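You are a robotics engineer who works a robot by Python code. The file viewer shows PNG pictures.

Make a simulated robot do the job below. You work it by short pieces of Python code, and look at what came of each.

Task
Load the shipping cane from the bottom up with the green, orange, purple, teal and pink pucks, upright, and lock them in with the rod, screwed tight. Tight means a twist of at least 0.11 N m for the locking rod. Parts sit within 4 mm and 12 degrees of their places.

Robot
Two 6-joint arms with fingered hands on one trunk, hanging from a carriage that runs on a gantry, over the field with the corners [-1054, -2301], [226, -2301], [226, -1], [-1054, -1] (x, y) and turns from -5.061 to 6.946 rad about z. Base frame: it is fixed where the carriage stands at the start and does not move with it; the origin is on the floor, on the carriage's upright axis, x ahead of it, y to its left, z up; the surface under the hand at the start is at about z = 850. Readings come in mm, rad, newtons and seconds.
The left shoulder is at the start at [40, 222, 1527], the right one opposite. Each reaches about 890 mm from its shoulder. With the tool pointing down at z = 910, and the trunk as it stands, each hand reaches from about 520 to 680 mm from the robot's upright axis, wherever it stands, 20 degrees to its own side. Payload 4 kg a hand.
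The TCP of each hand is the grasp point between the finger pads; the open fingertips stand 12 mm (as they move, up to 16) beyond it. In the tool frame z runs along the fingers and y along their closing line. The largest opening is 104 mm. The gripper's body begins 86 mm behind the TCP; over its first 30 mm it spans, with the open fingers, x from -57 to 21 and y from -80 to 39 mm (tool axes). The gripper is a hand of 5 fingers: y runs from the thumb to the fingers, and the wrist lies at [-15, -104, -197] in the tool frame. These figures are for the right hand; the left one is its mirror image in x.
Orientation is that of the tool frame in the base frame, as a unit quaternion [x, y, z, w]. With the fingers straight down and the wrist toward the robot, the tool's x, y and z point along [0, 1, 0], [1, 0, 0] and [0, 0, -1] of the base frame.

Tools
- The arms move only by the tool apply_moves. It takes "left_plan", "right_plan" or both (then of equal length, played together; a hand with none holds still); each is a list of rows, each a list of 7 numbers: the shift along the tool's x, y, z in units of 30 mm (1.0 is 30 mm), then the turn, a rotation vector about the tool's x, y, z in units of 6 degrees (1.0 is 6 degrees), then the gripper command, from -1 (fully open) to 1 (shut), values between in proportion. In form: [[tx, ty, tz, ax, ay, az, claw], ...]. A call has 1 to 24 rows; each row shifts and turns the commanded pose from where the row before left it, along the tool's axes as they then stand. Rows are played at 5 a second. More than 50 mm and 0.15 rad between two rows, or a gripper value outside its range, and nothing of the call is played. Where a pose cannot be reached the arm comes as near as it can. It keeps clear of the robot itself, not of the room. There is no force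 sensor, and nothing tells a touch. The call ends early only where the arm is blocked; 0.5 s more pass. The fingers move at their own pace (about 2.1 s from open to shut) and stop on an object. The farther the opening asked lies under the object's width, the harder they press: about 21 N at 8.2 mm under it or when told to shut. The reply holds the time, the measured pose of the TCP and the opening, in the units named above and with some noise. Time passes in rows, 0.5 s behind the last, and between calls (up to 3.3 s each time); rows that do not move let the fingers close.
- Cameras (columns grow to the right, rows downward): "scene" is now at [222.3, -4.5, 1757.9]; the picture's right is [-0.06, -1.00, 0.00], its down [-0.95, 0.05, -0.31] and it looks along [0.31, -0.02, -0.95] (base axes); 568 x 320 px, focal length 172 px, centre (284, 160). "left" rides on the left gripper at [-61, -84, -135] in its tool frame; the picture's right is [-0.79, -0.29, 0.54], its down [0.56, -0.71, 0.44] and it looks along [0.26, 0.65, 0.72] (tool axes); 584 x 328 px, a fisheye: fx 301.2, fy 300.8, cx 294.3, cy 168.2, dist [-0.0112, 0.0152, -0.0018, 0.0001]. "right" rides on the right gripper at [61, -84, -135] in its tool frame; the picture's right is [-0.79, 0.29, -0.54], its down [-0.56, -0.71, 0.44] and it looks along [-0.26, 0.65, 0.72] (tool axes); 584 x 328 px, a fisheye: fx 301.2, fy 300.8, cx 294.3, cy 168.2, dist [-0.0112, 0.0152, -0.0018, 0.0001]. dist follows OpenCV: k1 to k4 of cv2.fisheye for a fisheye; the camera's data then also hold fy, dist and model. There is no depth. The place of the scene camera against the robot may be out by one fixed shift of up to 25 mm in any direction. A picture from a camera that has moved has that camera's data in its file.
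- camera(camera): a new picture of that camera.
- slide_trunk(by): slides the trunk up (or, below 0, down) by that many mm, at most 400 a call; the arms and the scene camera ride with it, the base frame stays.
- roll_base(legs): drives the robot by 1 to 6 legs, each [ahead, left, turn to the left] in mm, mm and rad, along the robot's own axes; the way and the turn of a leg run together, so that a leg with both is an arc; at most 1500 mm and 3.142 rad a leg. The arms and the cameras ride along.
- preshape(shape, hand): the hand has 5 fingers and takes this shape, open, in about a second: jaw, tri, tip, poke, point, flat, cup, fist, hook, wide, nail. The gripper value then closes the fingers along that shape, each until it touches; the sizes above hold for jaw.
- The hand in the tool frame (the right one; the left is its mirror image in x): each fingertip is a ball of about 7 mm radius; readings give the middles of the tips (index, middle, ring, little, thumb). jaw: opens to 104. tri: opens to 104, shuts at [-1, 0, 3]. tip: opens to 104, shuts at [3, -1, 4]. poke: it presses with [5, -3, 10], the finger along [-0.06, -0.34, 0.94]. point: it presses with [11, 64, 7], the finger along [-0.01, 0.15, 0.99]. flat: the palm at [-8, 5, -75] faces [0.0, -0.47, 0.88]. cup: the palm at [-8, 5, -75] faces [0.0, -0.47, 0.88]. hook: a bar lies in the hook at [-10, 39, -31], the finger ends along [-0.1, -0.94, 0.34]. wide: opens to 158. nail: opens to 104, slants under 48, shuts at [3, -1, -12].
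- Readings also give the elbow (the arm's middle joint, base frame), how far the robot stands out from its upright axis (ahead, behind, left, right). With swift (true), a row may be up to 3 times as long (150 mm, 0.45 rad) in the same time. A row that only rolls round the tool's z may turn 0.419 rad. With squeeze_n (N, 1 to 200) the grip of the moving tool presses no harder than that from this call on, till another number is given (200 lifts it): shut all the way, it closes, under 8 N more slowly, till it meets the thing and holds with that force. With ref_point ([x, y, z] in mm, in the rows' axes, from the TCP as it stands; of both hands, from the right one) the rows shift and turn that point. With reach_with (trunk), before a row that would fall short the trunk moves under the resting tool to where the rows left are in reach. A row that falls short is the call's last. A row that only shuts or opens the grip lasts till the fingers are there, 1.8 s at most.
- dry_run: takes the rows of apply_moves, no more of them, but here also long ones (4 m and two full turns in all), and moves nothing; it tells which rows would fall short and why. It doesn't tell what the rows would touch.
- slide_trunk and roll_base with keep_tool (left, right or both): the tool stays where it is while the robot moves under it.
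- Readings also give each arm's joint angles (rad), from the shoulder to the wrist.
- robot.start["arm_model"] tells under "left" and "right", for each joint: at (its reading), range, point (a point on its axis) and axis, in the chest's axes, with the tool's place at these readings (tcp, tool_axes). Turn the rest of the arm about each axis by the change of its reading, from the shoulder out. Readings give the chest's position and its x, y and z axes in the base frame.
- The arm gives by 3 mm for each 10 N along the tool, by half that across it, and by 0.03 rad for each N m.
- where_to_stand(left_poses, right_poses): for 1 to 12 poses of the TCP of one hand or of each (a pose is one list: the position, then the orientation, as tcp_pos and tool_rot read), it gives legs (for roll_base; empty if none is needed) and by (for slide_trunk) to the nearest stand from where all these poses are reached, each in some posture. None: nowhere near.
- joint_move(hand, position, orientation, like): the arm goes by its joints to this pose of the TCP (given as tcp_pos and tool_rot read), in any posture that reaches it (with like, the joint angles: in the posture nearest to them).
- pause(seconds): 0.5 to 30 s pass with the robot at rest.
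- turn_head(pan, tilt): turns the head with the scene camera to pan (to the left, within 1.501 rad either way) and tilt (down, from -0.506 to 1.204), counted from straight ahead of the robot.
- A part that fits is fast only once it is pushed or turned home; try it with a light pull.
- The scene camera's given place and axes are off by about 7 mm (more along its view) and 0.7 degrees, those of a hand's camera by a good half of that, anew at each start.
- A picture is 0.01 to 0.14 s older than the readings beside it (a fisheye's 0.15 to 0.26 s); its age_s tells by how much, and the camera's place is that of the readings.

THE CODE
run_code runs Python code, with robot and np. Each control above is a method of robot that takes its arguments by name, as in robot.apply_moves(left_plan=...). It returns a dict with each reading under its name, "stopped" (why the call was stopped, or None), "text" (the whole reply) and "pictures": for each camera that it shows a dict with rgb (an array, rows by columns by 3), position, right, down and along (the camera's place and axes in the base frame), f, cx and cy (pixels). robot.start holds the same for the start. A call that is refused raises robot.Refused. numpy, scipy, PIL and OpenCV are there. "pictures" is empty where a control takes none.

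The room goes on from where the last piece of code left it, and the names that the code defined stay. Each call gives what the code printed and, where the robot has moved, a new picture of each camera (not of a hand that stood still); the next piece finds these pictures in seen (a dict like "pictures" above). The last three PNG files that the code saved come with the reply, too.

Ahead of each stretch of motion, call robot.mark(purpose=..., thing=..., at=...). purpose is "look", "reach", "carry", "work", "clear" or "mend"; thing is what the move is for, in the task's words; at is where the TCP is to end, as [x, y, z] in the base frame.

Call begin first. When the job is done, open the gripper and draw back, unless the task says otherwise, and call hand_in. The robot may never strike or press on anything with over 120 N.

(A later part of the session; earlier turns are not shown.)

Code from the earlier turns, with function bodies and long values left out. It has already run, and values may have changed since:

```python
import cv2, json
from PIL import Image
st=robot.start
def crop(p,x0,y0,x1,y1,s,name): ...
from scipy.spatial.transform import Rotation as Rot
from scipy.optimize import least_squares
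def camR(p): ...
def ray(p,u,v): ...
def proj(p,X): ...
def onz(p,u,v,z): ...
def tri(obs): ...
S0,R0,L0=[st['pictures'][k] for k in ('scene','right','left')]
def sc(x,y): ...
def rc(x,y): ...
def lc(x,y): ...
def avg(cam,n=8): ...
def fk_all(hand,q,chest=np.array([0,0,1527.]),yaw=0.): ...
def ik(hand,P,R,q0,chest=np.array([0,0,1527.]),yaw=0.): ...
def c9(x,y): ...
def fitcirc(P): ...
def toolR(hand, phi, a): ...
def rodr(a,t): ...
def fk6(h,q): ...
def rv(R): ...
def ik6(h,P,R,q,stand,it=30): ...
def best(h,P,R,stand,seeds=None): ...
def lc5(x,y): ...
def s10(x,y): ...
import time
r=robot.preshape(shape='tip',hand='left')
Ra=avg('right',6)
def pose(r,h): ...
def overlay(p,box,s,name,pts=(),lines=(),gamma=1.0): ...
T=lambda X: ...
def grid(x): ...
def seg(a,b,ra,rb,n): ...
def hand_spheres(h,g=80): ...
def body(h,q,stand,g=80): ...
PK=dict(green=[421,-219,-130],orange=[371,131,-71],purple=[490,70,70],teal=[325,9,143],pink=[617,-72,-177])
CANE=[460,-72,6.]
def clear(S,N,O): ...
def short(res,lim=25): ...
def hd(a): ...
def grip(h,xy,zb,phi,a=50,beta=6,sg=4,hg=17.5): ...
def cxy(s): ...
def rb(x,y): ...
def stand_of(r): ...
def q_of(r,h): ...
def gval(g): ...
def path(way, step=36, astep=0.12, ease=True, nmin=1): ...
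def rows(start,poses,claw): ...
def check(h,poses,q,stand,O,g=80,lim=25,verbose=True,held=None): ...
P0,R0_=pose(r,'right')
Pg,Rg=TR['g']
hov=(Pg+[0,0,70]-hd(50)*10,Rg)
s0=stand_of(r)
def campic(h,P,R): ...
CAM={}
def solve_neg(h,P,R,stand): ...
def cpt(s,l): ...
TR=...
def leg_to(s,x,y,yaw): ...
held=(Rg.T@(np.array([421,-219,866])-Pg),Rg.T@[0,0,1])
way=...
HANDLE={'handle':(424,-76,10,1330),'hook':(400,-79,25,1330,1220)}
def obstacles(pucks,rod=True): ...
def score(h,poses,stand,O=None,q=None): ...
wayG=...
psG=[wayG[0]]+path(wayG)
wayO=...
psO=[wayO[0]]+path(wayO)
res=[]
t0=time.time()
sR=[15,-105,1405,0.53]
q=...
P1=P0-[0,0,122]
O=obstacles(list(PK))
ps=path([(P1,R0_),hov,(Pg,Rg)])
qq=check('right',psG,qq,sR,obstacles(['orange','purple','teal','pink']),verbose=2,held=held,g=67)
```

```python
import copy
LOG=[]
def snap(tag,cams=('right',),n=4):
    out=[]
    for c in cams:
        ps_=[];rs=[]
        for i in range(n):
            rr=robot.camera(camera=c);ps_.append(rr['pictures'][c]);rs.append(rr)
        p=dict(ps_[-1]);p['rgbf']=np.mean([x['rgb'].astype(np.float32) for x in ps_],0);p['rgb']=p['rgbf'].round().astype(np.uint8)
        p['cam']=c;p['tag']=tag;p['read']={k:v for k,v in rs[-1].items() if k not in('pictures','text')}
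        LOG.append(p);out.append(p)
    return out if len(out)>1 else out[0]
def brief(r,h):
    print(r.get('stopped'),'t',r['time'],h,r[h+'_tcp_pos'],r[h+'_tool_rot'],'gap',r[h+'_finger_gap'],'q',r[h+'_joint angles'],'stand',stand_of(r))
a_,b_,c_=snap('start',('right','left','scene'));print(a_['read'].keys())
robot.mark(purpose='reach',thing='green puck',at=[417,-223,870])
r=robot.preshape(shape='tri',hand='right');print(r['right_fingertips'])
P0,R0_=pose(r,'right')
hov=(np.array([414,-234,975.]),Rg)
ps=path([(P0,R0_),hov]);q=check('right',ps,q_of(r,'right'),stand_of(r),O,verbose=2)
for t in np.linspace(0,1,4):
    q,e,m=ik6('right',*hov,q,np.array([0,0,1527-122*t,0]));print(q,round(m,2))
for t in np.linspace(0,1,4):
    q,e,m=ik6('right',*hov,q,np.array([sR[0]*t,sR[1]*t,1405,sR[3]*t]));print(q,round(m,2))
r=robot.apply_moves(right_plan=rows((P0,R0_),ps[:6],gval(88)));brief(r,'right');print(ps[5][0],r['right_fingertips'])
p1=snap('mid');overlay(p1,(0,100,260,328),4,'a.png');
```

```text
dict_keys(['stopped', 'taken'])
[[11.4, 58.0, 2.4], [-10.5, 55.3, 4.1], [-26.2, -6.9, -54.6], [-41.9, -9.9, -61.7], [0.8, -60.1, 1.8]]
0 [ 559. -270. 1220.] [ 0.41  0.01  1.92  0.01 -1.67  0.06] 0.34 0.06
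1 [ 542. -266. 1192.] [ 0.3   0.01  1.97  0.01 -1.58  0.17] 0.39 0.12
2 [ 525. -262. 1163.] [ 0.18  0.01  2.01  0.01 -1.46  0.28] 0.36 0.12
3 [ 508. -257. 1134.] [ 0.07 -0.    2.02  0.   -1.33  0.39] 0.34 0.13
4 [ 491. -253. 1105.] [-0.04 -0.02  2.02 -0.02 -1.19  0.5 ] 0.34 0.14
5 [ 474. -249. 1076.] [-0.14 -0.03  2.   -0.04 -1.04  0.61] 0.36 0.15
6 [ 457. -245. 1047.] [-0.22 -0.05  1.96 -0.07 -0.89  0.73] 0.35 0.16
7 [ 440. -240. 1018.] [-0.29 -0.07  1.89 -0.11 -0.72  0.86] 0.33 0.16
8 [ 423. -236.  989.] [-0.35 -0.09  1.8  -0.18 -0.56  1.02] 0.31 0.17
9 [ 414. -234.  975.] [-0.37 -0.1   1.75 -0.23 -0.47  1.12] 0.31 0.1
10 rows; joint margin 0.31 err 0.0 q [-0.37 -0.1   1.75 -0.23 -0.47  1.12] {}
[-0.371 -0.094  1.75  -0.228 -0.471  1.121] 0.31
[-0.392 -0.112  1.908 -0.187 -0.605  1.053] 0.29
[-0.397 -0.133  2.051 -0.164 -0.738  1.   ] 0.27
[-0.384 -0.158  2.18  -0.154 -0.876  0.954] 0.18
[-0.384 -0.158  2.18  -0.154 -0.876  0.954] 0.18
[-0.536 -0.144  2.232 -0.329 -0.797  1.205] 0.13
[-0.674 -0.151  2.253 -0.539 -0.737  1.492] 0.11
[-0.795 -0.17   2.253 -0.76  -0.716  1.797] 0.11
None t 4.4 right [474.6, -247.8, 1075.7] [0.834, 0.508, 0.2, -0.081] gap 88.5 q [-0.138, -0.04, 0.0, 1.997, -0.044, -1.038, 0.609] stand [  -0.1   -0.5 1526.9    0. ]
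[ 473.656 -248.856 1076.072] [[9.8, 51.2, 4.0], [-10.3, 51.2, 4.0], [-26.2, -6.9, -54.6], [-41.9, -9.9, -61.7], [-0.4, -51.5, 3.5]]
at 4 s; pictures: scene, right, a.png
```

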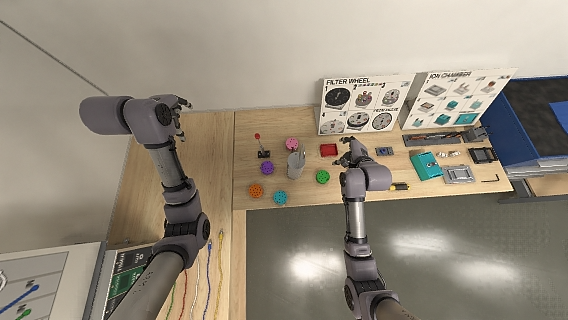

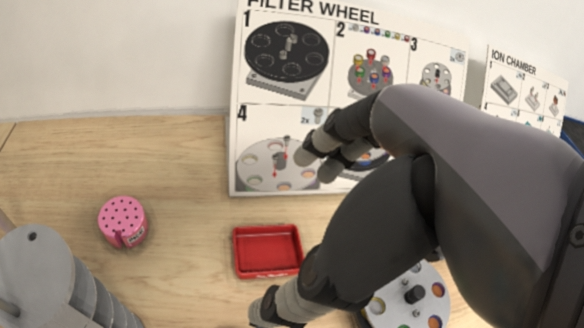

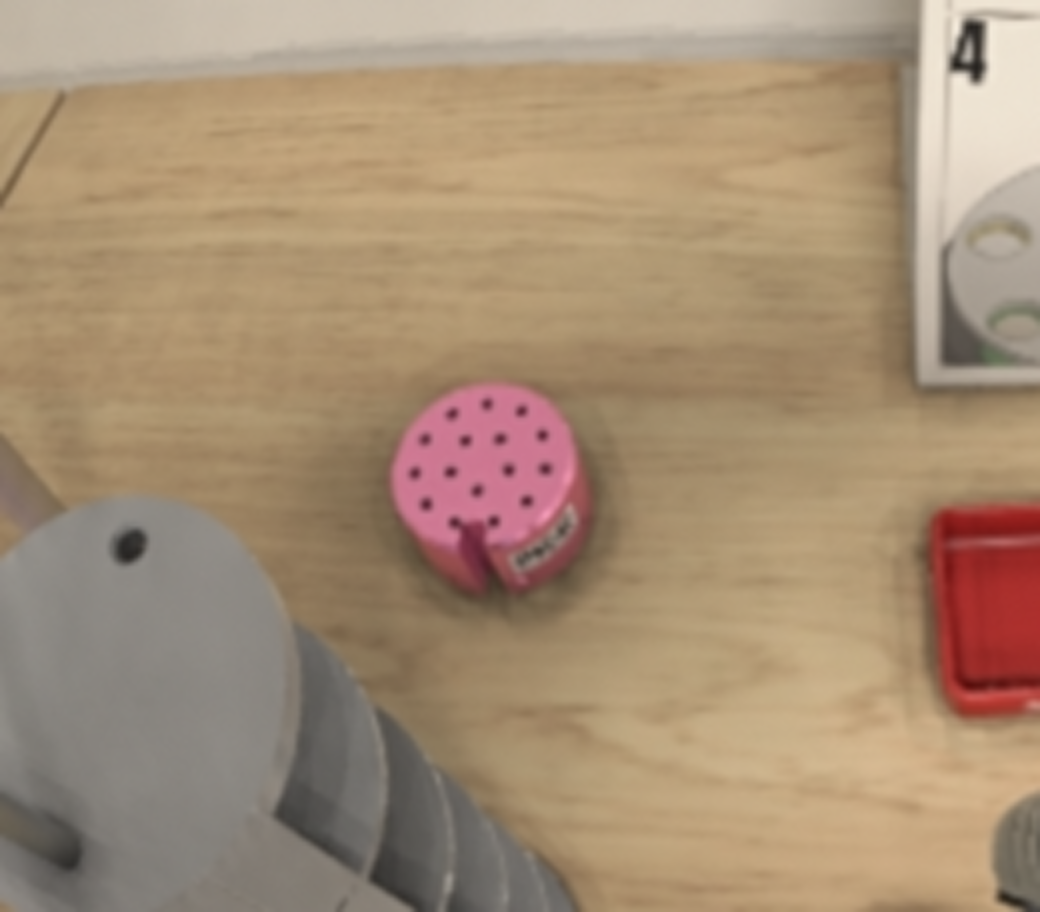

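```python
p1['read']={k:v for k,v in r.items() if k not in('pictures','text')}
def snap(tag,cams=('right',),n=4):
    out=[]
    for c in cams:
        ps_=[robot.camera(camera=c)['pictures'][c] for i in range(n)]
        p=dict(ps_[-1]);p['rgbf']=np.mean([x['rgb'].astype(np.float32) for x in ps_],0);p['rgb']=p['rgbf'].round().astype(np.uint8)
        p['cam']=c;p['tag']=tag;p['read']={k:v for k,v in r.items() if k not in('pictures','text')}
        LOG.append(p);out.append(p)
    return out if len(out)>1 else out[0]
def c4(x,y): return (x/4-.5,100+y/4-.5)
print('handle foot',onz(p1,*c4(62,848),1044),'hole',onz(p1,*c4(128,545),1044),tri([(p1,*c4(128,545)),(Ra,*c9(52,267))]))
r=robot.apply_moves(right_plan=rows(pose(r,'right'),path([pose(r,'right'),hov]),gval(88)));brief(r,'right')
p2=snap('hovG');overlay(p2,(0,100,360,328),4,'a.png');
```

```text
handle foot [ 434.398  -65.342 1044.   ] hole [ 490.893  -65.34  1044.   ] (array([ 486.898,  -71.314, 1051.093]), [array([ 0.395, -0.102]), array([-0.277, -0.059])])
None t 5.8 right [414.9, -234.1, 974.3] [0.87, 0.353, 0.318, -0.129] gap 88.5 q [-0.37, -0.096, 0.0, 1.749, -0.227, -0.469, 1.119] stand [  -0.2   -0.5 1526.9    0. ]
at 6 s; pictures: scene, right, a.png
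```

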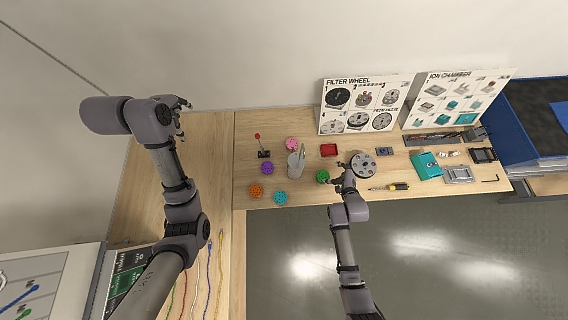

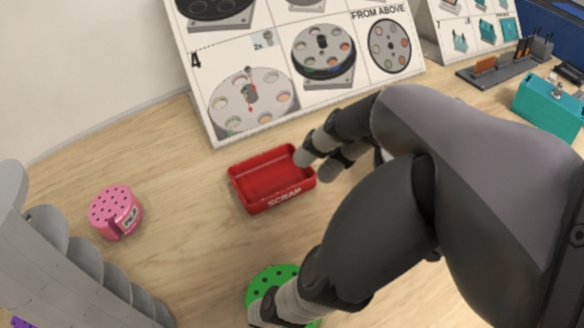

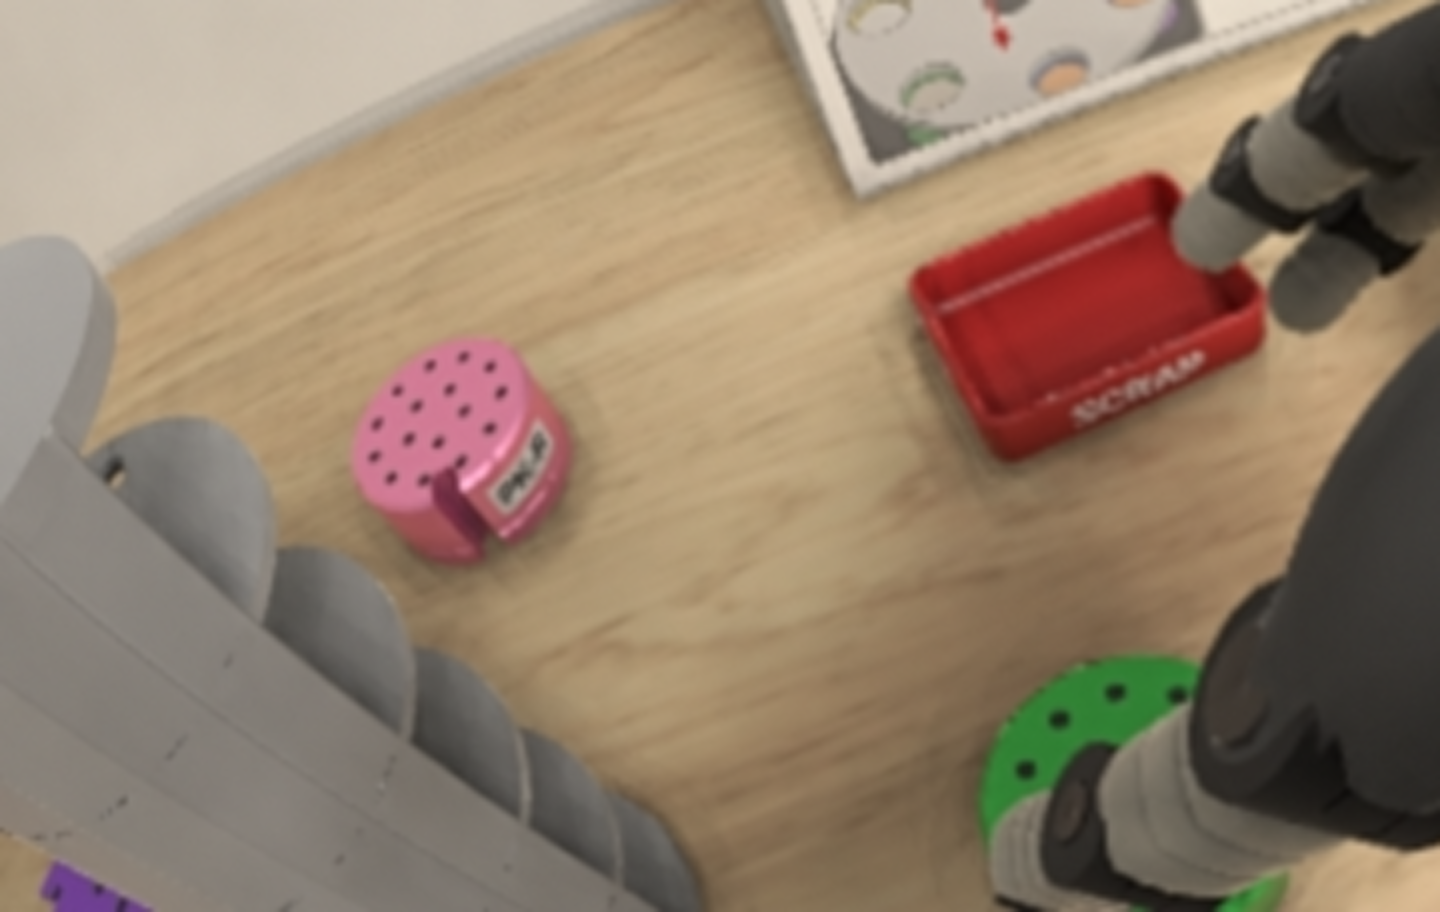

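```python
S1=snap('s1',('scene',))
r=robot.slide_trunk(by=-122,keep_tool='right');brief(r,'right')
S2=snap('s2',('scene',))
r=robot.roll_base(legs=[leg_to(stand_of(r),sR[0],sR[1],sR[3])],keep_tool='right');brief(r,'right');print(r['robot x, y, heading'])
p3,S3=snap('hovG2',('right','scene'))
u=proj(S3,[460,-72,950])[0].astype(int);print(u)
overlay(S3,(u[0]-70,u[1]-70,u[0]+70,u[1]+60),8,'a.png');
u=proj(S2,[460,-72,950])[0].astype(int);print(u)
overlay(S2,(u[0]-70,u[1]-70,u[0]+70,u[1]+60),8,'b.png');
```

```text
None t 8.2 right [414.4, -234.2, 974.3] [0.871, 0.352, 0.318, -0.129] gap 88.5 q [-0.386, -0.161, 0.0, 2.173, -0.154, -0.869, 0.953] stand [  -0.    -0.1 1407.3    0. ]
None t 12.3 right [418.3, -228.9, 973.5] [0.868, 0.36, 0.315, -0.132] gap 88.5 q [-0.686, -0.143, 0.0, 2.241, -0.588, -0.738, 1.569] stand [   6.1    -82.    1407.2      0.414]
[6.9, -82.3, 0.413]
[321 165]
[296 157]
at 12 s; pictures: scene, right, left, a.png, b.png
```

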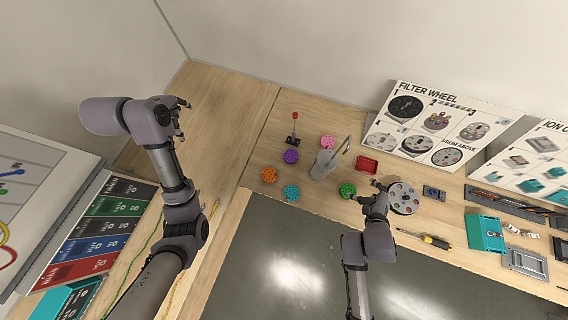

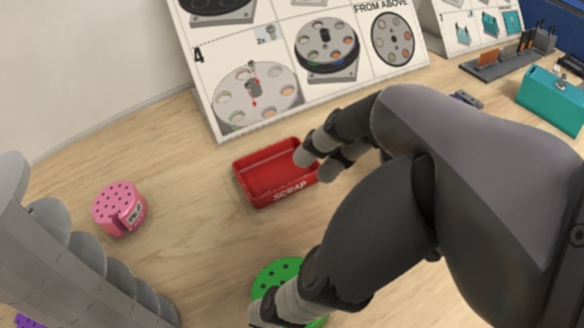

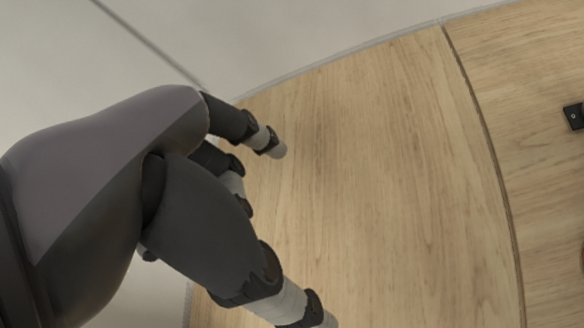

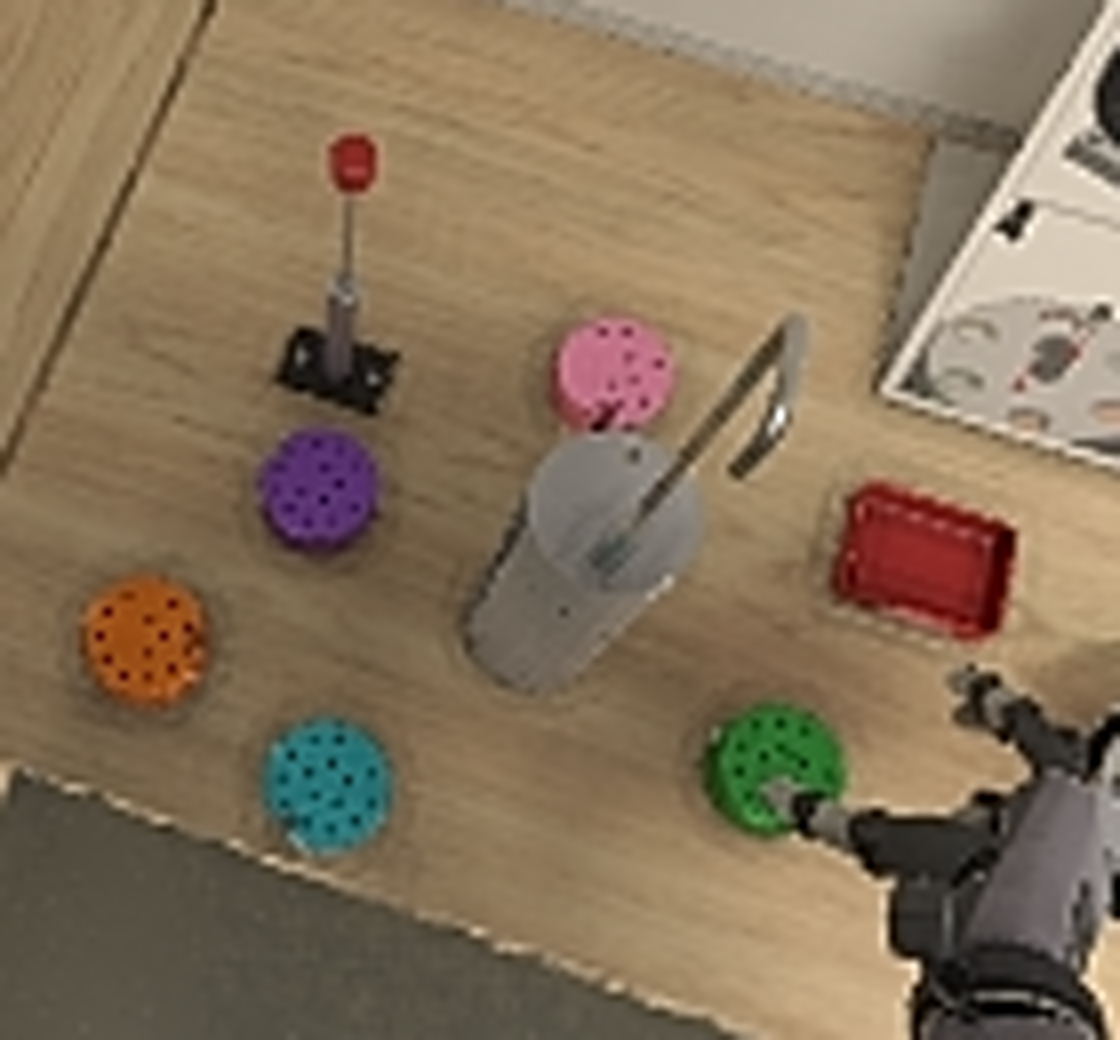

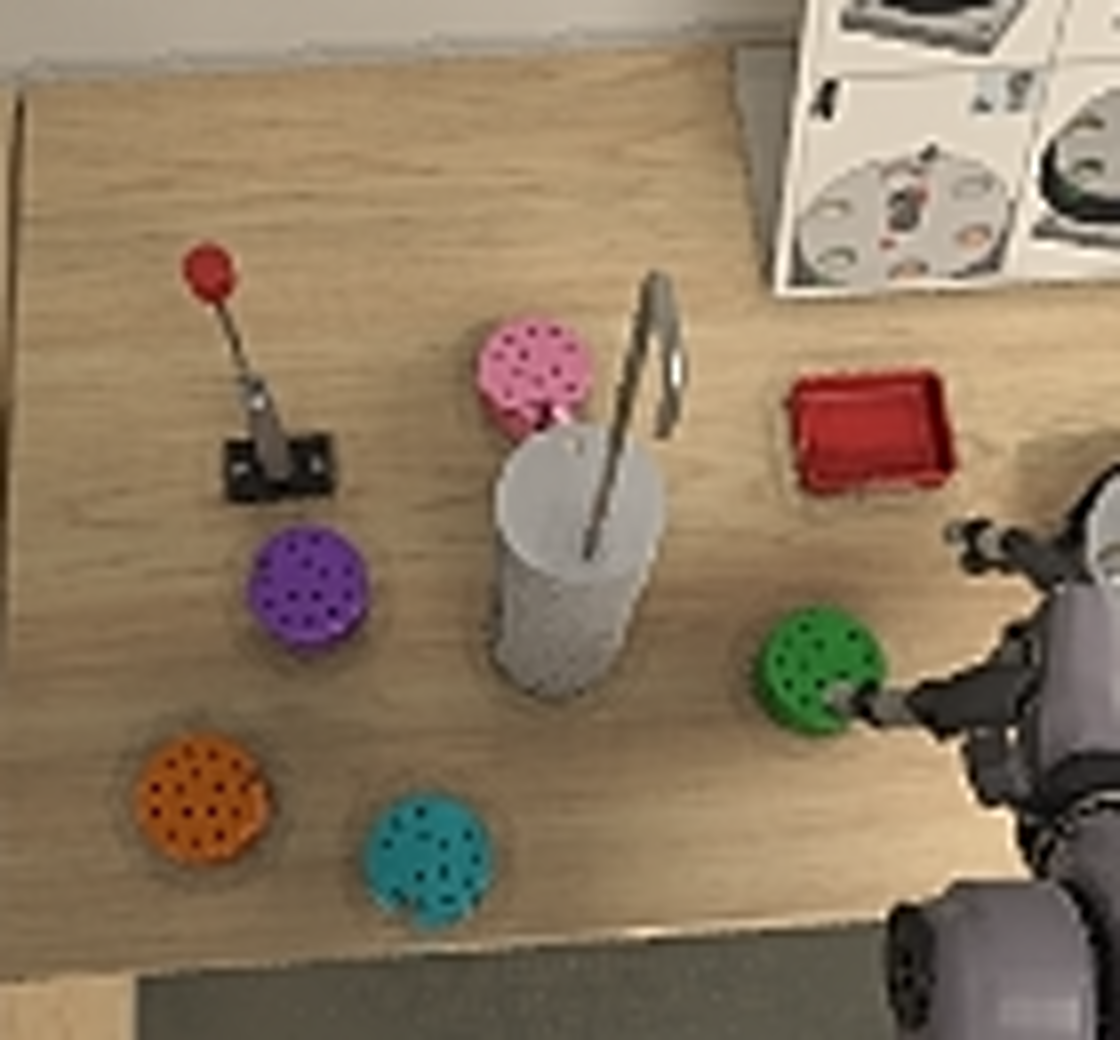

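```python
print(r['text'][:300])
from scipy import ndimage as ndi
def holes_model(ro=24.2,ri=11.3):
    a=np.r_[np.radians(180/11+360/11*np.arange(11)),np.radians(72*np.arange(5))];rr=np.r_[[ro]*11,[ri]*5]
    return np.c_[rr*np.cos(a),rr*np.sin(a),0*a]
def Rz(d): return rodr([0,0,1],np.radians(d))
def blobs(p,box,sig=1.3,thr=6):
    x0,y0,x1,y1=box;im=p.get('rgbf',p['rgb']).astype(np.float32).max(2)
    k=4;sub=cv2.resize(im[y0:y1,x0:x1],None,fx=k,fy=k,interpolation=cv2.INTER_CUBIC)
    L=ndi.gaussian_laplace(sub,sig*k)*(sig*k)**2
    hxx=ndi.gaussian_filter(sub,sig*k,order=(0,2));hyy=ndi.gaussian_filter(sub,sig*k,order=(2,0));hxy=ndi.gaussian_filter(sub,sig*k,order=(1,1))
    D=np.sqrt(np.maximum(hxx*hyy-hxy**2,0))*(sig*k)**2*2*(L>0)
    m=(D==ndi.maximum_filter(D,int(3*k)))&(D>thr);out=[]
    for y,x in zip(*np.nonzero(m)):
        if 0<x<D.shape[1]-1 and 0<y<D.shape[0]-1:
            dx=.5*(D[y,x-1]-D[y,x+1])/(D[y,x-1]-2*D[y,x]+D[y,x+1]);dy=.5*(D[y-1,x]-D[y+1,x])/(D[y-1,x]-2*D[y,x]+D[y+1,x])
            out.append((x0+(x+dx+.5)/k-.5,y0+(y+dy+.5)/k-.5,D[y,x]))
    return np.array(out).reshape(-1,3)
def match(p,X,rad=14,tol=1.6,thr=6):
    U=proj(p,X);H,W=p['rgb'].shape[:2]
    box=(max(0,int(U[:,0].min()-rad)),max(0,int(U[:,1].min()-rad)),min(W,int(U[:,0].max()+rad)),min(H,int(U[:,1].max()+rad)))
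    if box[2]-box[0]<5 or box[3]-box[1]<5: return []
    dist=np.linalg.norm(X.mean(0)-p['position']);B=blobs(p,box,sig=max(0.9,1.25*p['f']/dist),thr=thr)
    if len(B)<3: return []
    bs=(0,None)
    for i in range(len(U)):
        for b in B:
            s=b[:2]-U[i]
            if np.linalg.norm(s)>rad: continue
            d=np.linalg.norm((U+s)[:,None]-B[None,:,:2],axis=2).min(1);sc_=np.exp(-(d/tol)**2).sum()
            if sc_>bs[0]: bs=(sc_,s)
    if bs[1] is None: return []
    d=np.linalg.norm((U+bs[1])[:,None]-B[None,:,:2],axis=2)
    return [(i,B[d[i].argmin(),:2]) for i in range(len(U)) if d[i].min()<tol*1.3]
HM=holes_model()
def puckX(n,z=882): return HM@Rz(PK[n][2]).T+[PK[n][0],PK[n][1],z]
PK['purple']=[494,69,70];PK['orange']=[376,131,-71]
for p in LOG:
    if p['cam']=='scene': continue
    p['obs']={}
    for n in ('pink','purple','orange'):
        U=proj(p,[PK[n][0],PK[n][1],882])[0]
        if 5<U[0]<580 and 5<U[1]<335 and (p['cam']=='left' or n=='pink'):
            m=match(p,puckX(n),rad=8);p['obs'][n]=m
            P=np.array([onz(p,*u,882) for i,u in m]);I=np.array([i for i,u in m])
            print(p['tag'],p['cam'],n,len(m),fitcirc(P[I<11]),fitcirc(P[I>=11]) if (I>=11).sum()>3 else None)
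for p in (p2,p3):
    B=blobs(p,(235,250,335,328),sig=1.7);print(np.c_[B,[onz(p,*b[:2],882) for b in B]].round(1))
overlay(p3,(230,240,350,328),9,'a.png',[(puckX('green'),(255,0,0))]);
overlay(S1,(305,160,340,195),24,'b.png');
```

```text
time: 12.3
left_tcp_pos: [390.8, 407.8, 1126.7]
left_tool_rot: [0.547, 0.837, 0.0, 0.0]
left_finger_gap: 99.1
left_shape: tip
left_fingertips: [[-10.9, 57.5, 3.0], [8.9, -4.2, -47.2], [25.8, -6.9, -54.7], [42.4, -10.5, -62.1], [0.3, -60.1, 1.7]]
left_joint angles: [0.449, 0.094, 0.0, 1.969, 0.094, -
start right pink 16 (array([617.261, -72.234]), np.float64(24.2085613088195)) (array([617.309, -72.112]), np.float64(11.120073815805888))
start left pink 16 (array([620.578, -73.364]), np.float64(24.349001140031667)) (array([620.428, -73.39 ]), np.float64(11.18011975407895))
start left purple 16 (array([493.682,  68.764]), np.float64(24.292967788469213)) (array([493.7  ,  68.768]), np.float64(11.201893554292807))
start left orange 8 (array([375.559, 130.628]), np.float64(24.277495951689463)) None
mid right pink 16 (array([619.049, -72.844]), np.float64(24.397603436624827)) (array([618.989, -72.97 ]), np.float64(11.313670447672376))
hovG right pink 16 (array([613.976, -74.411]), np.float64(24.529871120440728)) (array([613.841, -74.438]), np.float64(11.184319179292594))
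hovG2 right pink 16 (array([617.769, -72.187]), np.float64(24.5154450354541)) (array([617.73 , -72.084]), np.float64(11.058042298153882))
[[ 308.3  254.    14.6  439.4 -253.4  882. ]
 [ 293.3  263.8    8.1  437.9 -237.5  882. ]
 [ 272.6  264.9   13.9  446.3 -221.4  882. ]
 [ 301.6  265.7   13.3  432.5 -242.7  882. ]
 [ 264.4  268.1    8.9  447.1 -213.7  882. ]
 [ 278.4  272.7   49.4  437.  -222.3  882. ]
 [ 293.6  273.4   42.6  429.7 -233.2  882. ]
 [ 299.3  273.8   12.8  426.8 -237.1  882. ]
 [ 252.1  278.9    6.9  443.1 -199.8  882. ]
 [ 264.4  279.4   50.2  437.4 -209.   882. ]
 [ 298.1  281.7   12.5  420.9 -232.6  882. ]
 [ 308.9  285.3    7.4  413.3 -238.6  882. ]
 [ 276.2  287.2   31.8  425.9 -214.4  882. ]
 [ 244.8  289.5   11.3  437.1 -190.   882. ]
 [ 298.6  290.2   11.4  413.9 -229.2  882. ]
 [ 256.   292.    51.1  430.3 -197.5  882. ]
 [ 266.9  292.5    9.7  425.4 -205.4  882. ]
 [ 271.1  294.7    7.7  421.9 -207.6  882. ]
 [ 301.2  295.6   14.1  408.5 -228.5  882. ]
 [ 264.   296.7   11.9  423.2 -201.5  882. ]
 [ 306.2  299.1    7.4  403.7 -230.5  882. ]
 [ 261.4  304.     7.6  418.3 -196.7  882. ]
 [ 271.7  304.     8.6  414.1 -204.2  882. ]
 [ 274.8  306.3   11.8  411.1 -205.4  882. ]
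 [ 244.   307.9    6.3  422.1 -182.4  882. ]
 [ 260.9  312.9   12.1  411.5 -192.9  882. ]
 [ 274.1  315.8    8.   404.  -201.1  882. ]
 [ 263.1  319.    17.4  405.9 -192.1  882. ]
 [ 271.2  319.8    6.1  402.1 -197.5  882. ]
 [ 281.6  320.5   14.6  397.5 -204.5  882. ]
 [ 320.3  321.    11.8  381.5 -230.4  882. ]
 [ 287.9  322.5   12.6  393.5 -208.   882. ]
 [ 294.6  324.3    7.6  389.5 -211.8  882. ]
 [ 250.1  324.6   21.7  406.5 -180.6  882. ]
 [ 302.   325.9   28.4  385.4 -216.1  882. ]]
[[ 308.7  254.1   10.5  443.5 -248.1  882. ]
 [ 281.5  257.3    7.2  452.9 -226.   882. ]
 [ 305.5  258.1   11.6  441.5 -243.8  882. ]
 [ 272.1  260.8    7.8  453.9 -217.2  882. ]
 [ 285.3  265.9   50.2  443.7 -225.   882. ]
 [ 300.6  266.4   23.   436.5 -236.2  882. ]
 [ 264.   266.7   10.5  452.2 -208.5  882. ]
 [ 258.8  272.3    8.1  449.4 -202.1  882. ]
 [ 271.   273.    50.9  443.7 -211.2  882. ]
 [ 299.2  273.3   11.4  431.4 -232.   882. ]
 [ 254.4  278.2   10.7  446.1 -196.4  882. ]
 [ 327.5  278.9    7.8  414.4 -249.8  882. ]
 [ 297.9  281.5   11.4  425.2 -227.5  882. ]
 [ 282.   282.1   50.8  431.3 -215.6  882. ]
 [ 250.9  283.9    7.8  442.6 -191.4  882. ]
 [ 308.5  285.5    8.7  417.5 -233.3  882. ]
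 [ 262.7  285.8   49.5  436.2 -199.7  882. ]
 [ 276.   287.2   30.9  429.6 -209.   882. ]
 [ 298.6  290.1   11.7  417.9 -224.2  882. ]
 [ 267.2  292.4   10.   428.9 -200.5  882. ]
 [ 271.1  294.5    7.4  425.6 -202.5  882. ]
 [ 249.2  295.6    7.5  433.3 -185.7  882. ]
 [ 301.1  295.6   14.8  412.5 -223.6  882. ]
 [ 263.9  296.9   11.2  426.5 -196.3  882. ]
 [ 306.3  299.2    7.1  407.6 -225.7  882. ]
 [ 251.2  300.1    8.6  428.8 -185.5  882. ]
 [ 261.5  303.9    8.6  421.7 -191.8  882. ]
 [ 271.7  304.4    8.2  417.4 -199.   882. ]
 [ 274.7  306.2   12.   414.8 -200.5  882. ]
 [ 260.9  312.7   12.2  414.9 -188.   882. ]
 [ 274.3  315.7   11.1  407.5 -196.5  882. ]
 [ 327.8  315.8    8.3  386.3 -233.2  882. ]
 [ 263.1  319.    16.2  409.2 -187.3  882. ]
 [ 271.5  319.9    7.5  405.3 -192.9  882. ]
 [ 281.5  320.4   14.8  401.1 -199.8  882. ]
 [ 326.2  320.6   10.3  383.4 -230.1  882. ]
 [ 287.9  322.5   11.7  397.1 -203.4  882. ]
 [ 250.2  324.5   26.6  409.6 -175.9  882. ]
 [ 294.6  324.3    7.9  393.2 -207.3  882. ]
 [ 301.9  325.9   27.4  389.2 -211.6  882. ]]
at 12 s; pictures: a.png, b.png
```

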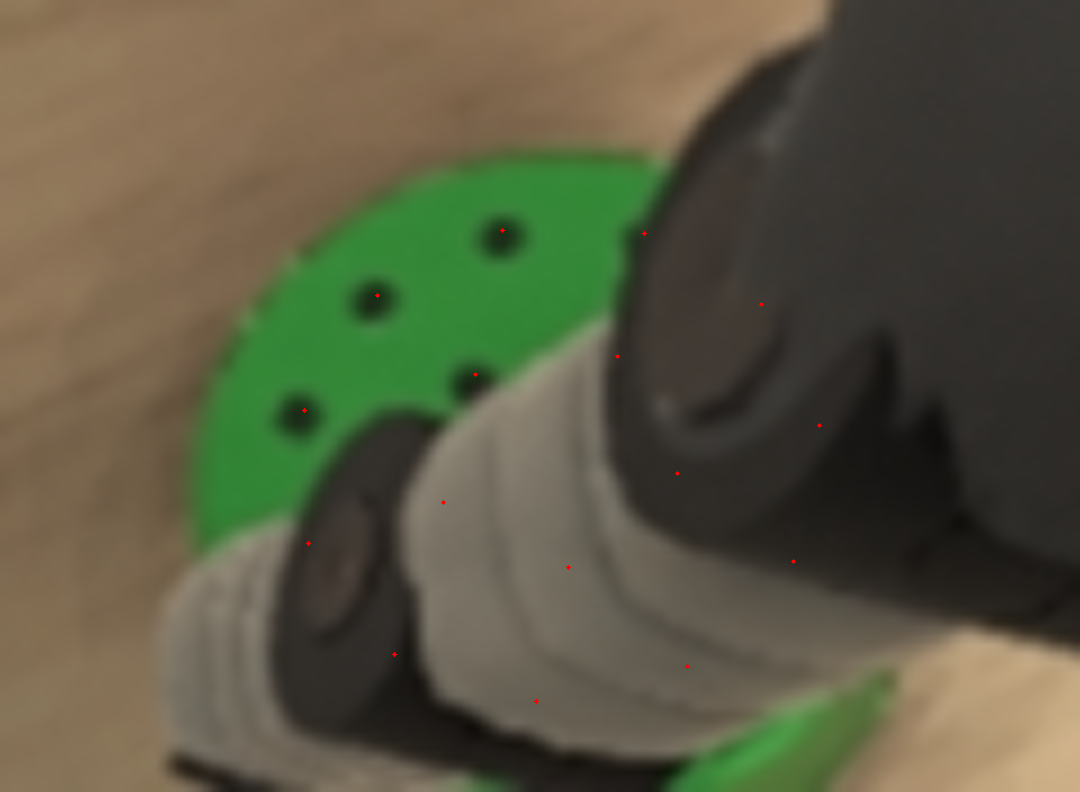

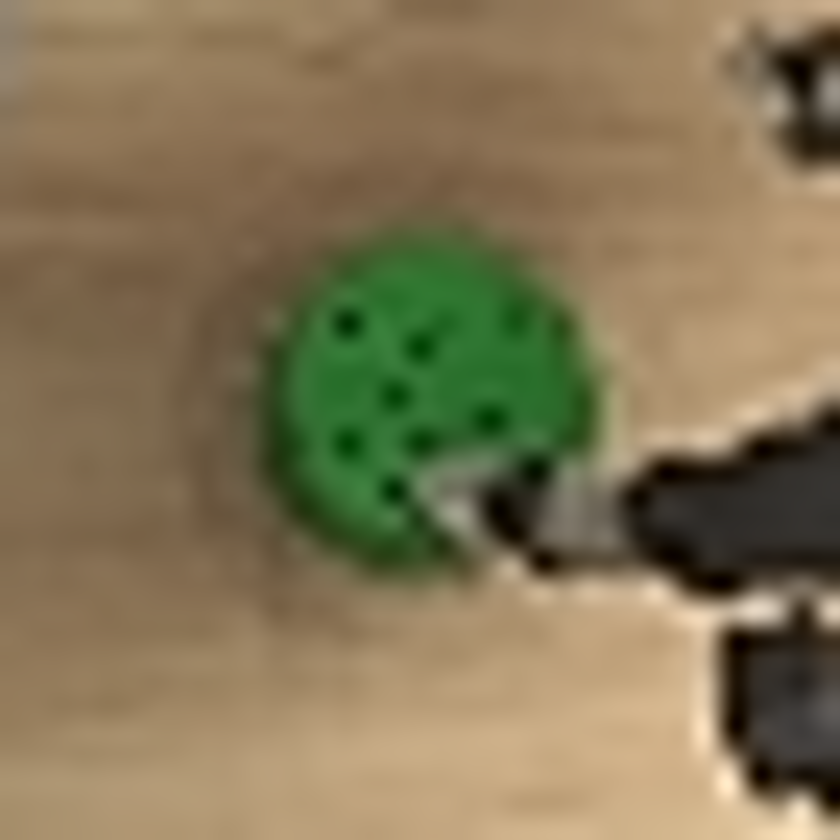

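```python
print(r['text'])
rr=robot.camera(camera='right');print(rr['text'],rr['taken'])
p4=snap('hovG3')
for p in (p2,p3,p4,seen['right']):
    m=match(p,puckX('pink'),rad=8);P=np.array([onz(p,*u,882) for i,u in m]);I=np.array([i for i,u in m])
    print(p['position'],p['along'],p['right'],p['age_s'],np.mean([u for i,u in m],0),fitcirc(P[I<11]))
```

```text
time: 12.3
left_tcp_pos: [390.8, 407.8, 1126.7]
left_tool_rot: [0.547, 0.837, 0.0, 0.0]
left_finger_gap: 99.1
left_shape: tip
left_fingertips: [[-10.9, 57.5, 3.0], [8.9, -4.2, -47.2], [25.8, -6.9, -54.7], [42.4, -10.5, -62.1], [0.3, -60.1, 1.7]]
left_joint angles: [0.449, 0.094, 0.0, 1.969, 0.094, -1.77, 0.038]
left_elbow: [102.4, 238.3, 1110.8]
right_tcp_pos: [418.3, -228.9, 973.5]
right_tool_rot: [0.868, 0.36, 0.315, -0.132]
right_finger_gap: 88.5
right_shape: tri
right_fingertips: [[9.8, 51.2, 4.0], [-10.3, 51.2, 4.0], [-26.2, -6.9, -54.6], [-41.9, -9.9, -61.7], [-0.4, -51.5, 3.5]]
right_joint angles: [-0.686, -0.143, 0.0, 2.241, -0.588, -0.738, 1.569]
right_elbow: [-60.7, -303.5, 1126.2]
trunk travel left (down, up): [-580.0, 220.0]
robot x, y, heading: [6.9, -82.3, 0.413]
stands out: [616.0, 219.0, 356.0, 383.0]
chest position: [6.1, -82.0, 1407.2]
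chest axes: [[0.9157, 0.402, 0.0001], [-0.402, 0.9157, 0.0001], [-0.0001, -0.0002, 1.0]]
head pan, tilt: [-0.056, 1.251]
cut short: leg 1
taken 
[ 326.  -201.4 1119. ] [ 0.64  -0.28  -0.715] [-0.484 -0.87  -0.092] 0.227 [108.564 204.06 ] (array([613.976, -74.411]), np.float64(24.529871120440728))
[ 329.8 -197.9 1118.8] [ 0.644 -0.269 -0.716] [-0.468 -0.879 -0.092] 0.215 [112.4   200.379] (array([617.769, -72.187]), np.float64(24.5154450354541))
[ 329.8 -197.9 1118.8] [ 0.644 -0.269 -0.716] [-0.468 -0.879 -0.092] 0.215 [112.398 200.379] (array([617.77 , -72.184]), np.float64(24.517474087164185))
[ 329.8 -197.9 1118.8] [ 0.644 -0.269 -0.716] [-0.468 -0.879 -0.092] 0.215 [112.399 200.378] (array([617.78 , -72.181]), np.float64(24.511863587667182))
at 12 s; pictures: none, as the robot has not moved
```

```python
s=stand_of(r);print(score('right',psG,s,O))
def rt(x,y,S): 
    u=proj(S,[460,-72,950])[0].astype(int);return (u[0]-70+(x+.5)/8-.5,u[1]-70+(y+.5)/8-.5)
print('handle foot',onz(S2,*rt(591,555,S2),1050),onz(S3,*rt(598,568,S3),1050))
print('handle top',tri([(S2,*rt(655,277,S2)),(S3,*rt(793,322,S3)),(S0,302.0,143.0)]))
print('hook end',tri([(S2,*rt(665,432,S2)),(S3,*rt(738,472,S3))]))
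print('hole',tri([(S2,*rt(577,443,S2)),(S3,*rt(634,454,S3)),(S0,*sc(527,353))]))
print('knob',tri([(S2,*rt(207,265,S2)),(S3,*rt(353,153,S3)),(S0,*sc(217,203))]))
Pg,Rg=grip('right',[418,-219],850,-130)
tgt=(Pg+[0,0,42],Rg)
ps=path([pose(r,'right'),tgt],step=25);check('right',ps,q_of(r,'right'),s,O,verbose=2)
r=robot.apply_moves(right_plan=rows(pose(r,'right'),ps,gval(88)));brief(r,'right');print(tgt[0])
p5=snap('nearG')
overlay(p5,(0,100,360,328),4,'a.png',[(puckX('green'),(255,0,0)),(puckX('pink'),(255,255,0))]);
```

```text
(-9, 0, 0)
handle foot [ 429.142  -72.392 1050.   ] [ 426.575  -73.271 1050.   ]
handle top (array([ 422.144,  -69.081, 1300.169]), [array([0.32 , 0.151]), array([-0.614, -0.611]), array([0.338, 0.152])])
hook end (array([ 375.263,  -67.363, 1298.028]), [array([0.309, 0.318]), array([-0.177, -0.421])])
hole (array([ 470.694,  -67.564, 1081.911]), [array([ 0.165, -0.019]), array([-0.442, -0.327]), array([0.294, 0.134])])
knob (array([ 558.316,   92.654, 1100.3  ]), [array([0.159, 0.008]), array([-0.171, -0.095]), array([0.035, 0.016])])
0 [ 418. -228.  963.] [-0.68 -0.14  2.2  -0.62 -0.71  1.61] 0.17 0.05
1 [ 416. -226.  943.] [-0.68 -0.13  2.12 -0.68 -0.65  1.7 ] 0.25 0.09
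2 [ 414. -224.  922.] [-0.67 -0.12  2.03 -0.75 -0.6   1.81] 0.28 0.1
3 [ 414. -223.  912.] [-0.67 -0.11  1.99 -0.8  -0.58  1.86] 0.29 0.06
4 rows; joint margin 0.17 err 0.0 q [-0.67 -0.11  1.99 -0.8  -0.58  1.86] {'green': (17.7, 'middle', 3)}
None t 13.4 right [411.1, -223.3, 912.0] [0.871, 0.353, 0.317, -0.129] gap 88.5 q [-0.679, -0.124, 0.0, 1.997, -0.801, -0.571, 1.859] stand [   6.     -82.1   1407.2      0.414]
[ 413.735 -223.118  911.798]
at 13 s; pictures: scene, right, a.png
```

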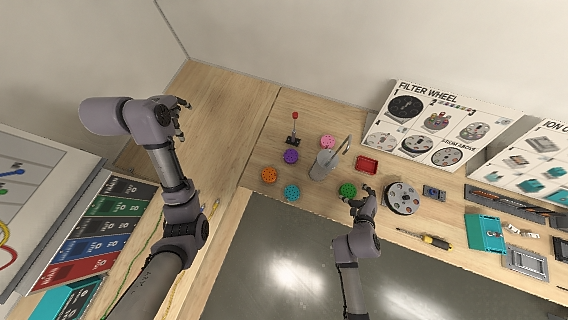

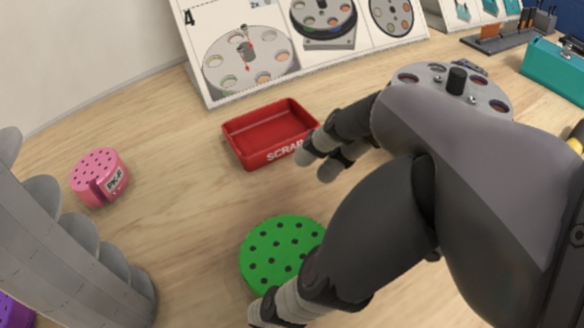

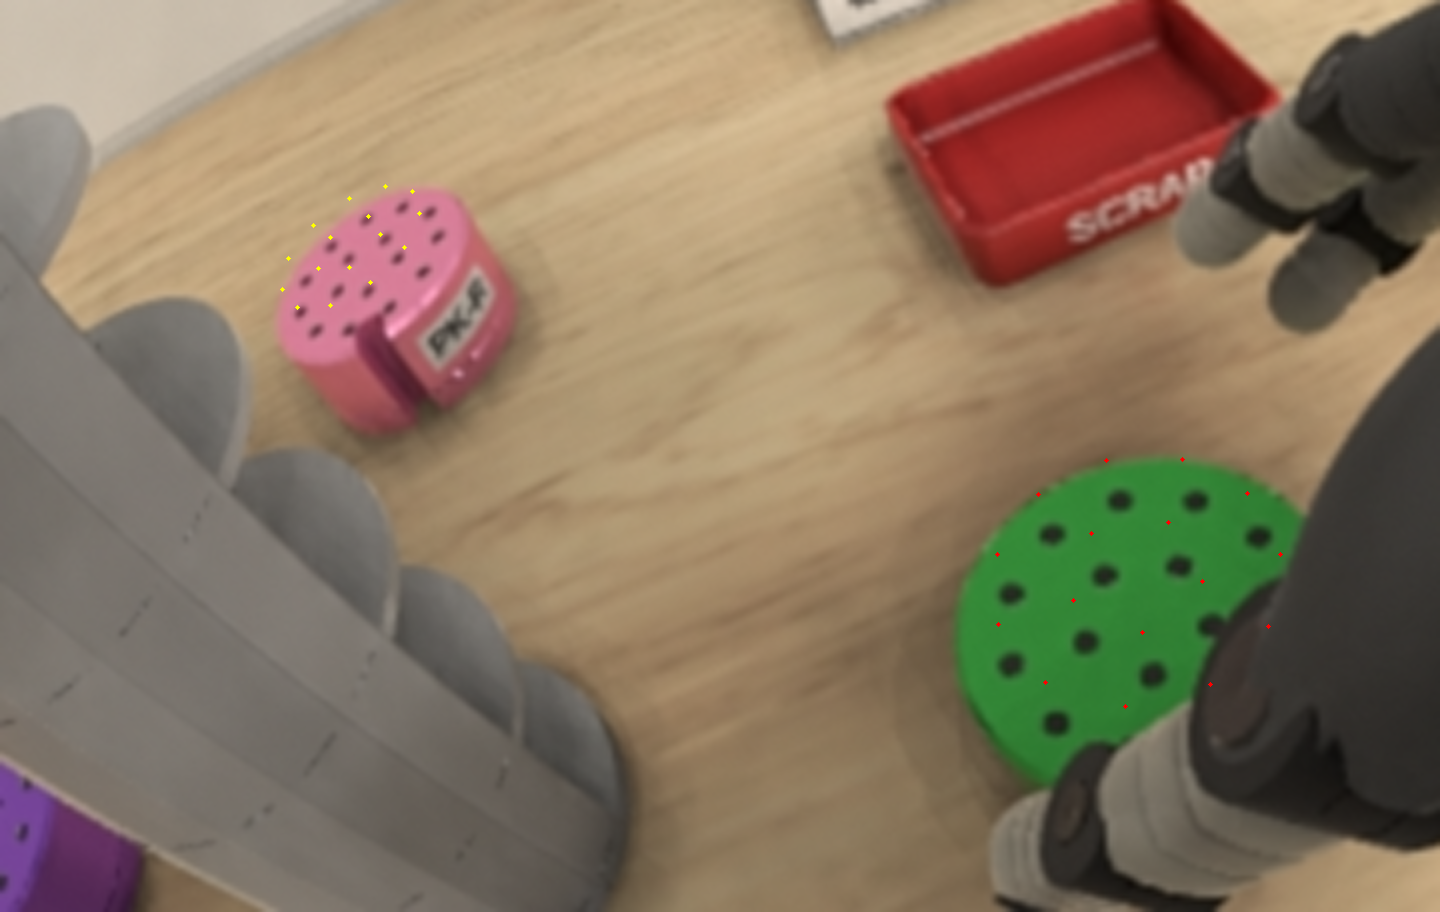

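```python
LOG=[p for p in LOG if p['tag'] not in ('hovG2','hovG3')]
def fix(p,m=None,e=None):
    # picture with the camera's place corrected by the mount error m (camera axes) and a pose error e
    m=MOUNT.get(p['cam'],np.zeros(6)) if m is None else m
    q=dict(p);U,_,Vt=np.linalg.svd(camR(p));R=U@Vt;pos=p['position']+R@m[:3];R=R@Rot.from_rotvec(m[3:]/1000).as_matrix()
    if e is not None: pos=pos+e[:3];R=Rot.from_rotvec(e[3:]/1000).as_matrix()@R
    q['position']=pos;q['right'],q['down'],q['along']=R.T;return q
MOUNT={}
PK['green']=[415,-215,-130]
p5['obs']={'pink':match(p5,puckX('pink'),rad=12),'green':match(p5,puckX('green'),rad=16,tol=2.5)}
p2['obs']['green']=[m for m in match(p2,puckX('green'),rad=8,tol=2,thr=40)]
print([(k,len(v)) for k,v in p5['obs'].items()],p2['obs']['green'])
def bundle(pics,names,extra=None,sp=0.5,sr=1.5,verbose=True,zprior=(882,5)):
    n=len(pics);cams=['right','left']
    def un(x): return x[:6],x[6:12],x[12:15],x[15:15+3*len(names)].reshape(-1,3),x[15+3*len(names):15+3*len(names)+6*n].reshape(-1,6),x[15+3*len(names)+6*n:]
    def f(x):
        mr,ml,g,pk,E,ex=un(x);H=holes_model(g[1],g[2]);res=[mr[:3]/3,mr[3:]/5,ml[:3]/3,ml[3:]/5,[(g[0]-zprior[0])/zprior[1]],(E[:,:3]/sp).ravel(),(E[:,3:]/sr).ravel()];F=[]
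        for p,e in zip(pics,E):
            q=fix(p,mr if p['cam']=='right' else ml,e);F.append(q)
            for nm,ms in p['obs'].items():
                if nm in names and len(ms):
                    k=pk[names.index(nm)];X=H[[i for i,u in ms]]@Rz(k[2]).T+[k[0],k[1],g[0]]
                    d=(proj(q,X)-np.array([u for i,u in ms])).ravel()/0.15
                    res.append(d/(1+(d/3)**2)**0.25)
        if extra: res.append(extra[1](ex,F))
        return np.concatenate([np.ravel(a) for a in res])
    x0=np.r_[MOUNT.get('right',np.zeros(6)),MOUNT.get('left',np.zeros(6)),882,24.2,11.2,np.ravel([PK[k] for k in names]),np.zeros(6*n),extra[0] if extra else []]
    s=least_squares(f,x0);sd=np.sqrt(np.diag(np.linalg.pinv(s.jac.T@s.jac)));a=un(s.x);b=un(sd)
    if verbose:
        print('rms',np.sqrt(np.mean(s.fun**2)),'mountR',a[0].round(1),b[0].round(1),'\nmountL',a[1].round(1),b[1].round(1),'\ng',a[2],b[2])
        for k,v,w in zip(names,a[3],b[3]): print(k,v.round(1),w.round(1))
        print('E',a[4].round(1));print('extra',a[5].round(2),b[5].round(2))
    return a
pics=[p for p in LOG if p['cam']!='scene']
print([(p['tag'],p['cam']) for p in pics])
a=bundle(pics,['pink','green','purple','orange'])
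```

```text
[('pink', 16), ('green', 12)] [(2, array([293.711, 273.469])), (3, array([278.444, 272.684])), (4, array([264.403, 279.405])), (5, array([256.001, 292.018]))]
[('start', 'right'), ('start', 'left'), ('mid', 'right'), ('hovG', 'right'), ('nearG', 'right')]
rms 0.9156430101164262 mountR [ 1.1 -1.1  0.1 -7.4 -0.2 -3.9] [2.  1.3 2.2 2.1 2.6 2.8] 
mountL [-2.8  3.4 -0.5 -2.4 -0.6  5.1] [2.3 2.  2.3 3.5 3.6 3.4] 
g [872.73   24.728  11.334] [2.496 0.141 0.073]
pink [ 618.7  -71.9 -177.6] [2.1 1.3 0.2]
green [ 416.9 -218.2 -131.4] [1.7 2.  0.2]
purple [490.2  72.4  69.5] [1.8 1.2 0.3]
orange [370.  135.5 -71.2] [1.8 1.5 0.3]
E [[ 0.2  0.1  0.2  1.2 -1.  -2.3]
 [-0.1  0.1  0.   0.4  0.3 -0.2]
 [-0.7 -0.2 -0.6 -2.1  3.7  2.1]
 [ 1.7 -0.6 -0.7 -6.3  2.6  6.2]
 [-1.1  0.6  1.1  6.3 -5.2 -6.4]]
extra [] []
at 13 s; pictures: none, as the robot has not moved
```

```python
for p in pics: 
    if p['tag']=='start': p['read']={k:v for k,v in st.items() if k not in('pictures','text')}
    h=p['cam'];P,R=pose(p['read'],h);s=stand_of(p['read']);pf,Rf,_,_=fk6(h,q_of(p['read'],h));C=rodr([0,0,1],s[3])
    print(p['tag'],h,(R.T@(p['position']-P)).round(1),(Rot.from_matrix((R.T@camR(p)).T@CAM[h][1]).as_rotvec()*1000).round(1),'fk-read',(C@pf+s[:3]-P).round(1),(rv(C@Rf@R.T)*1000).round(1))
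def ortho(p,z,box,res=1.0):
    xs=np.arange(box[1],box[0],-res);ys=np.arange(box[3],box[2],-res);X,Y=np.meshgrid(xs,ys,indexing='ij')
    U=proj(p,np.c_[X.ravel(),Y.ravel(),np.full(X.size,z)]).reshape(*X.shape,2).astype(np.float32)
    im=cv2.remap(p.get('rgbf',p['rgb']).astype(np.float32),U[...,0],U[...,1],cv2.INTER_CUBIC)
    return im.clip(0,255),xs,ys
ims=[ortho(p,846,(350,880,-420,200),1.5)[0] for p in pics]
ims.append(ims[0]*0)
Image.fromarray(np.vstack([np.hstack(ims[:3]),np.hstack(ims[3:6])]).astype(np.uint8)).save('a.png')
overlay(p5,(60,135,140,215),13,'b.png');
overlay(p1,(90,185,160,255),14,'c.png');
```

```text
start right [  61.3  -82.3 -134.7] [-0.1  0.1 -0. ] fk-read [ 0.5  0.6 -0.7] [-0.2 -0.3  0.5]
start left [ -60.6  -83.5 -134. ] [0.1 0.4 0.1] fk-read [-1.   0.8 -1. ] [-0.3  0.4  0.5]
mid right [  61.2  -85.  -135.2] [ 1.   0.4 -4. ] fk-read [-0.5  1.   0.1] [-0.2 -2.2 -2. ]
hovG right [  62.   -85.4 -137. ] [ 2.7 -1.9 -1.7] fk-read [-0.4  0.5  0.8] [-0.5 -0.2 -2.2]
nearG right [  61.1  -85.7 -135.7] [ 1.1 -3.4 -0.5] fk-read [-0.9  1.   0.8] [-0.4 -0.2 -2.1]
at 13 s; pictures: a.png, b.png, c.png
```

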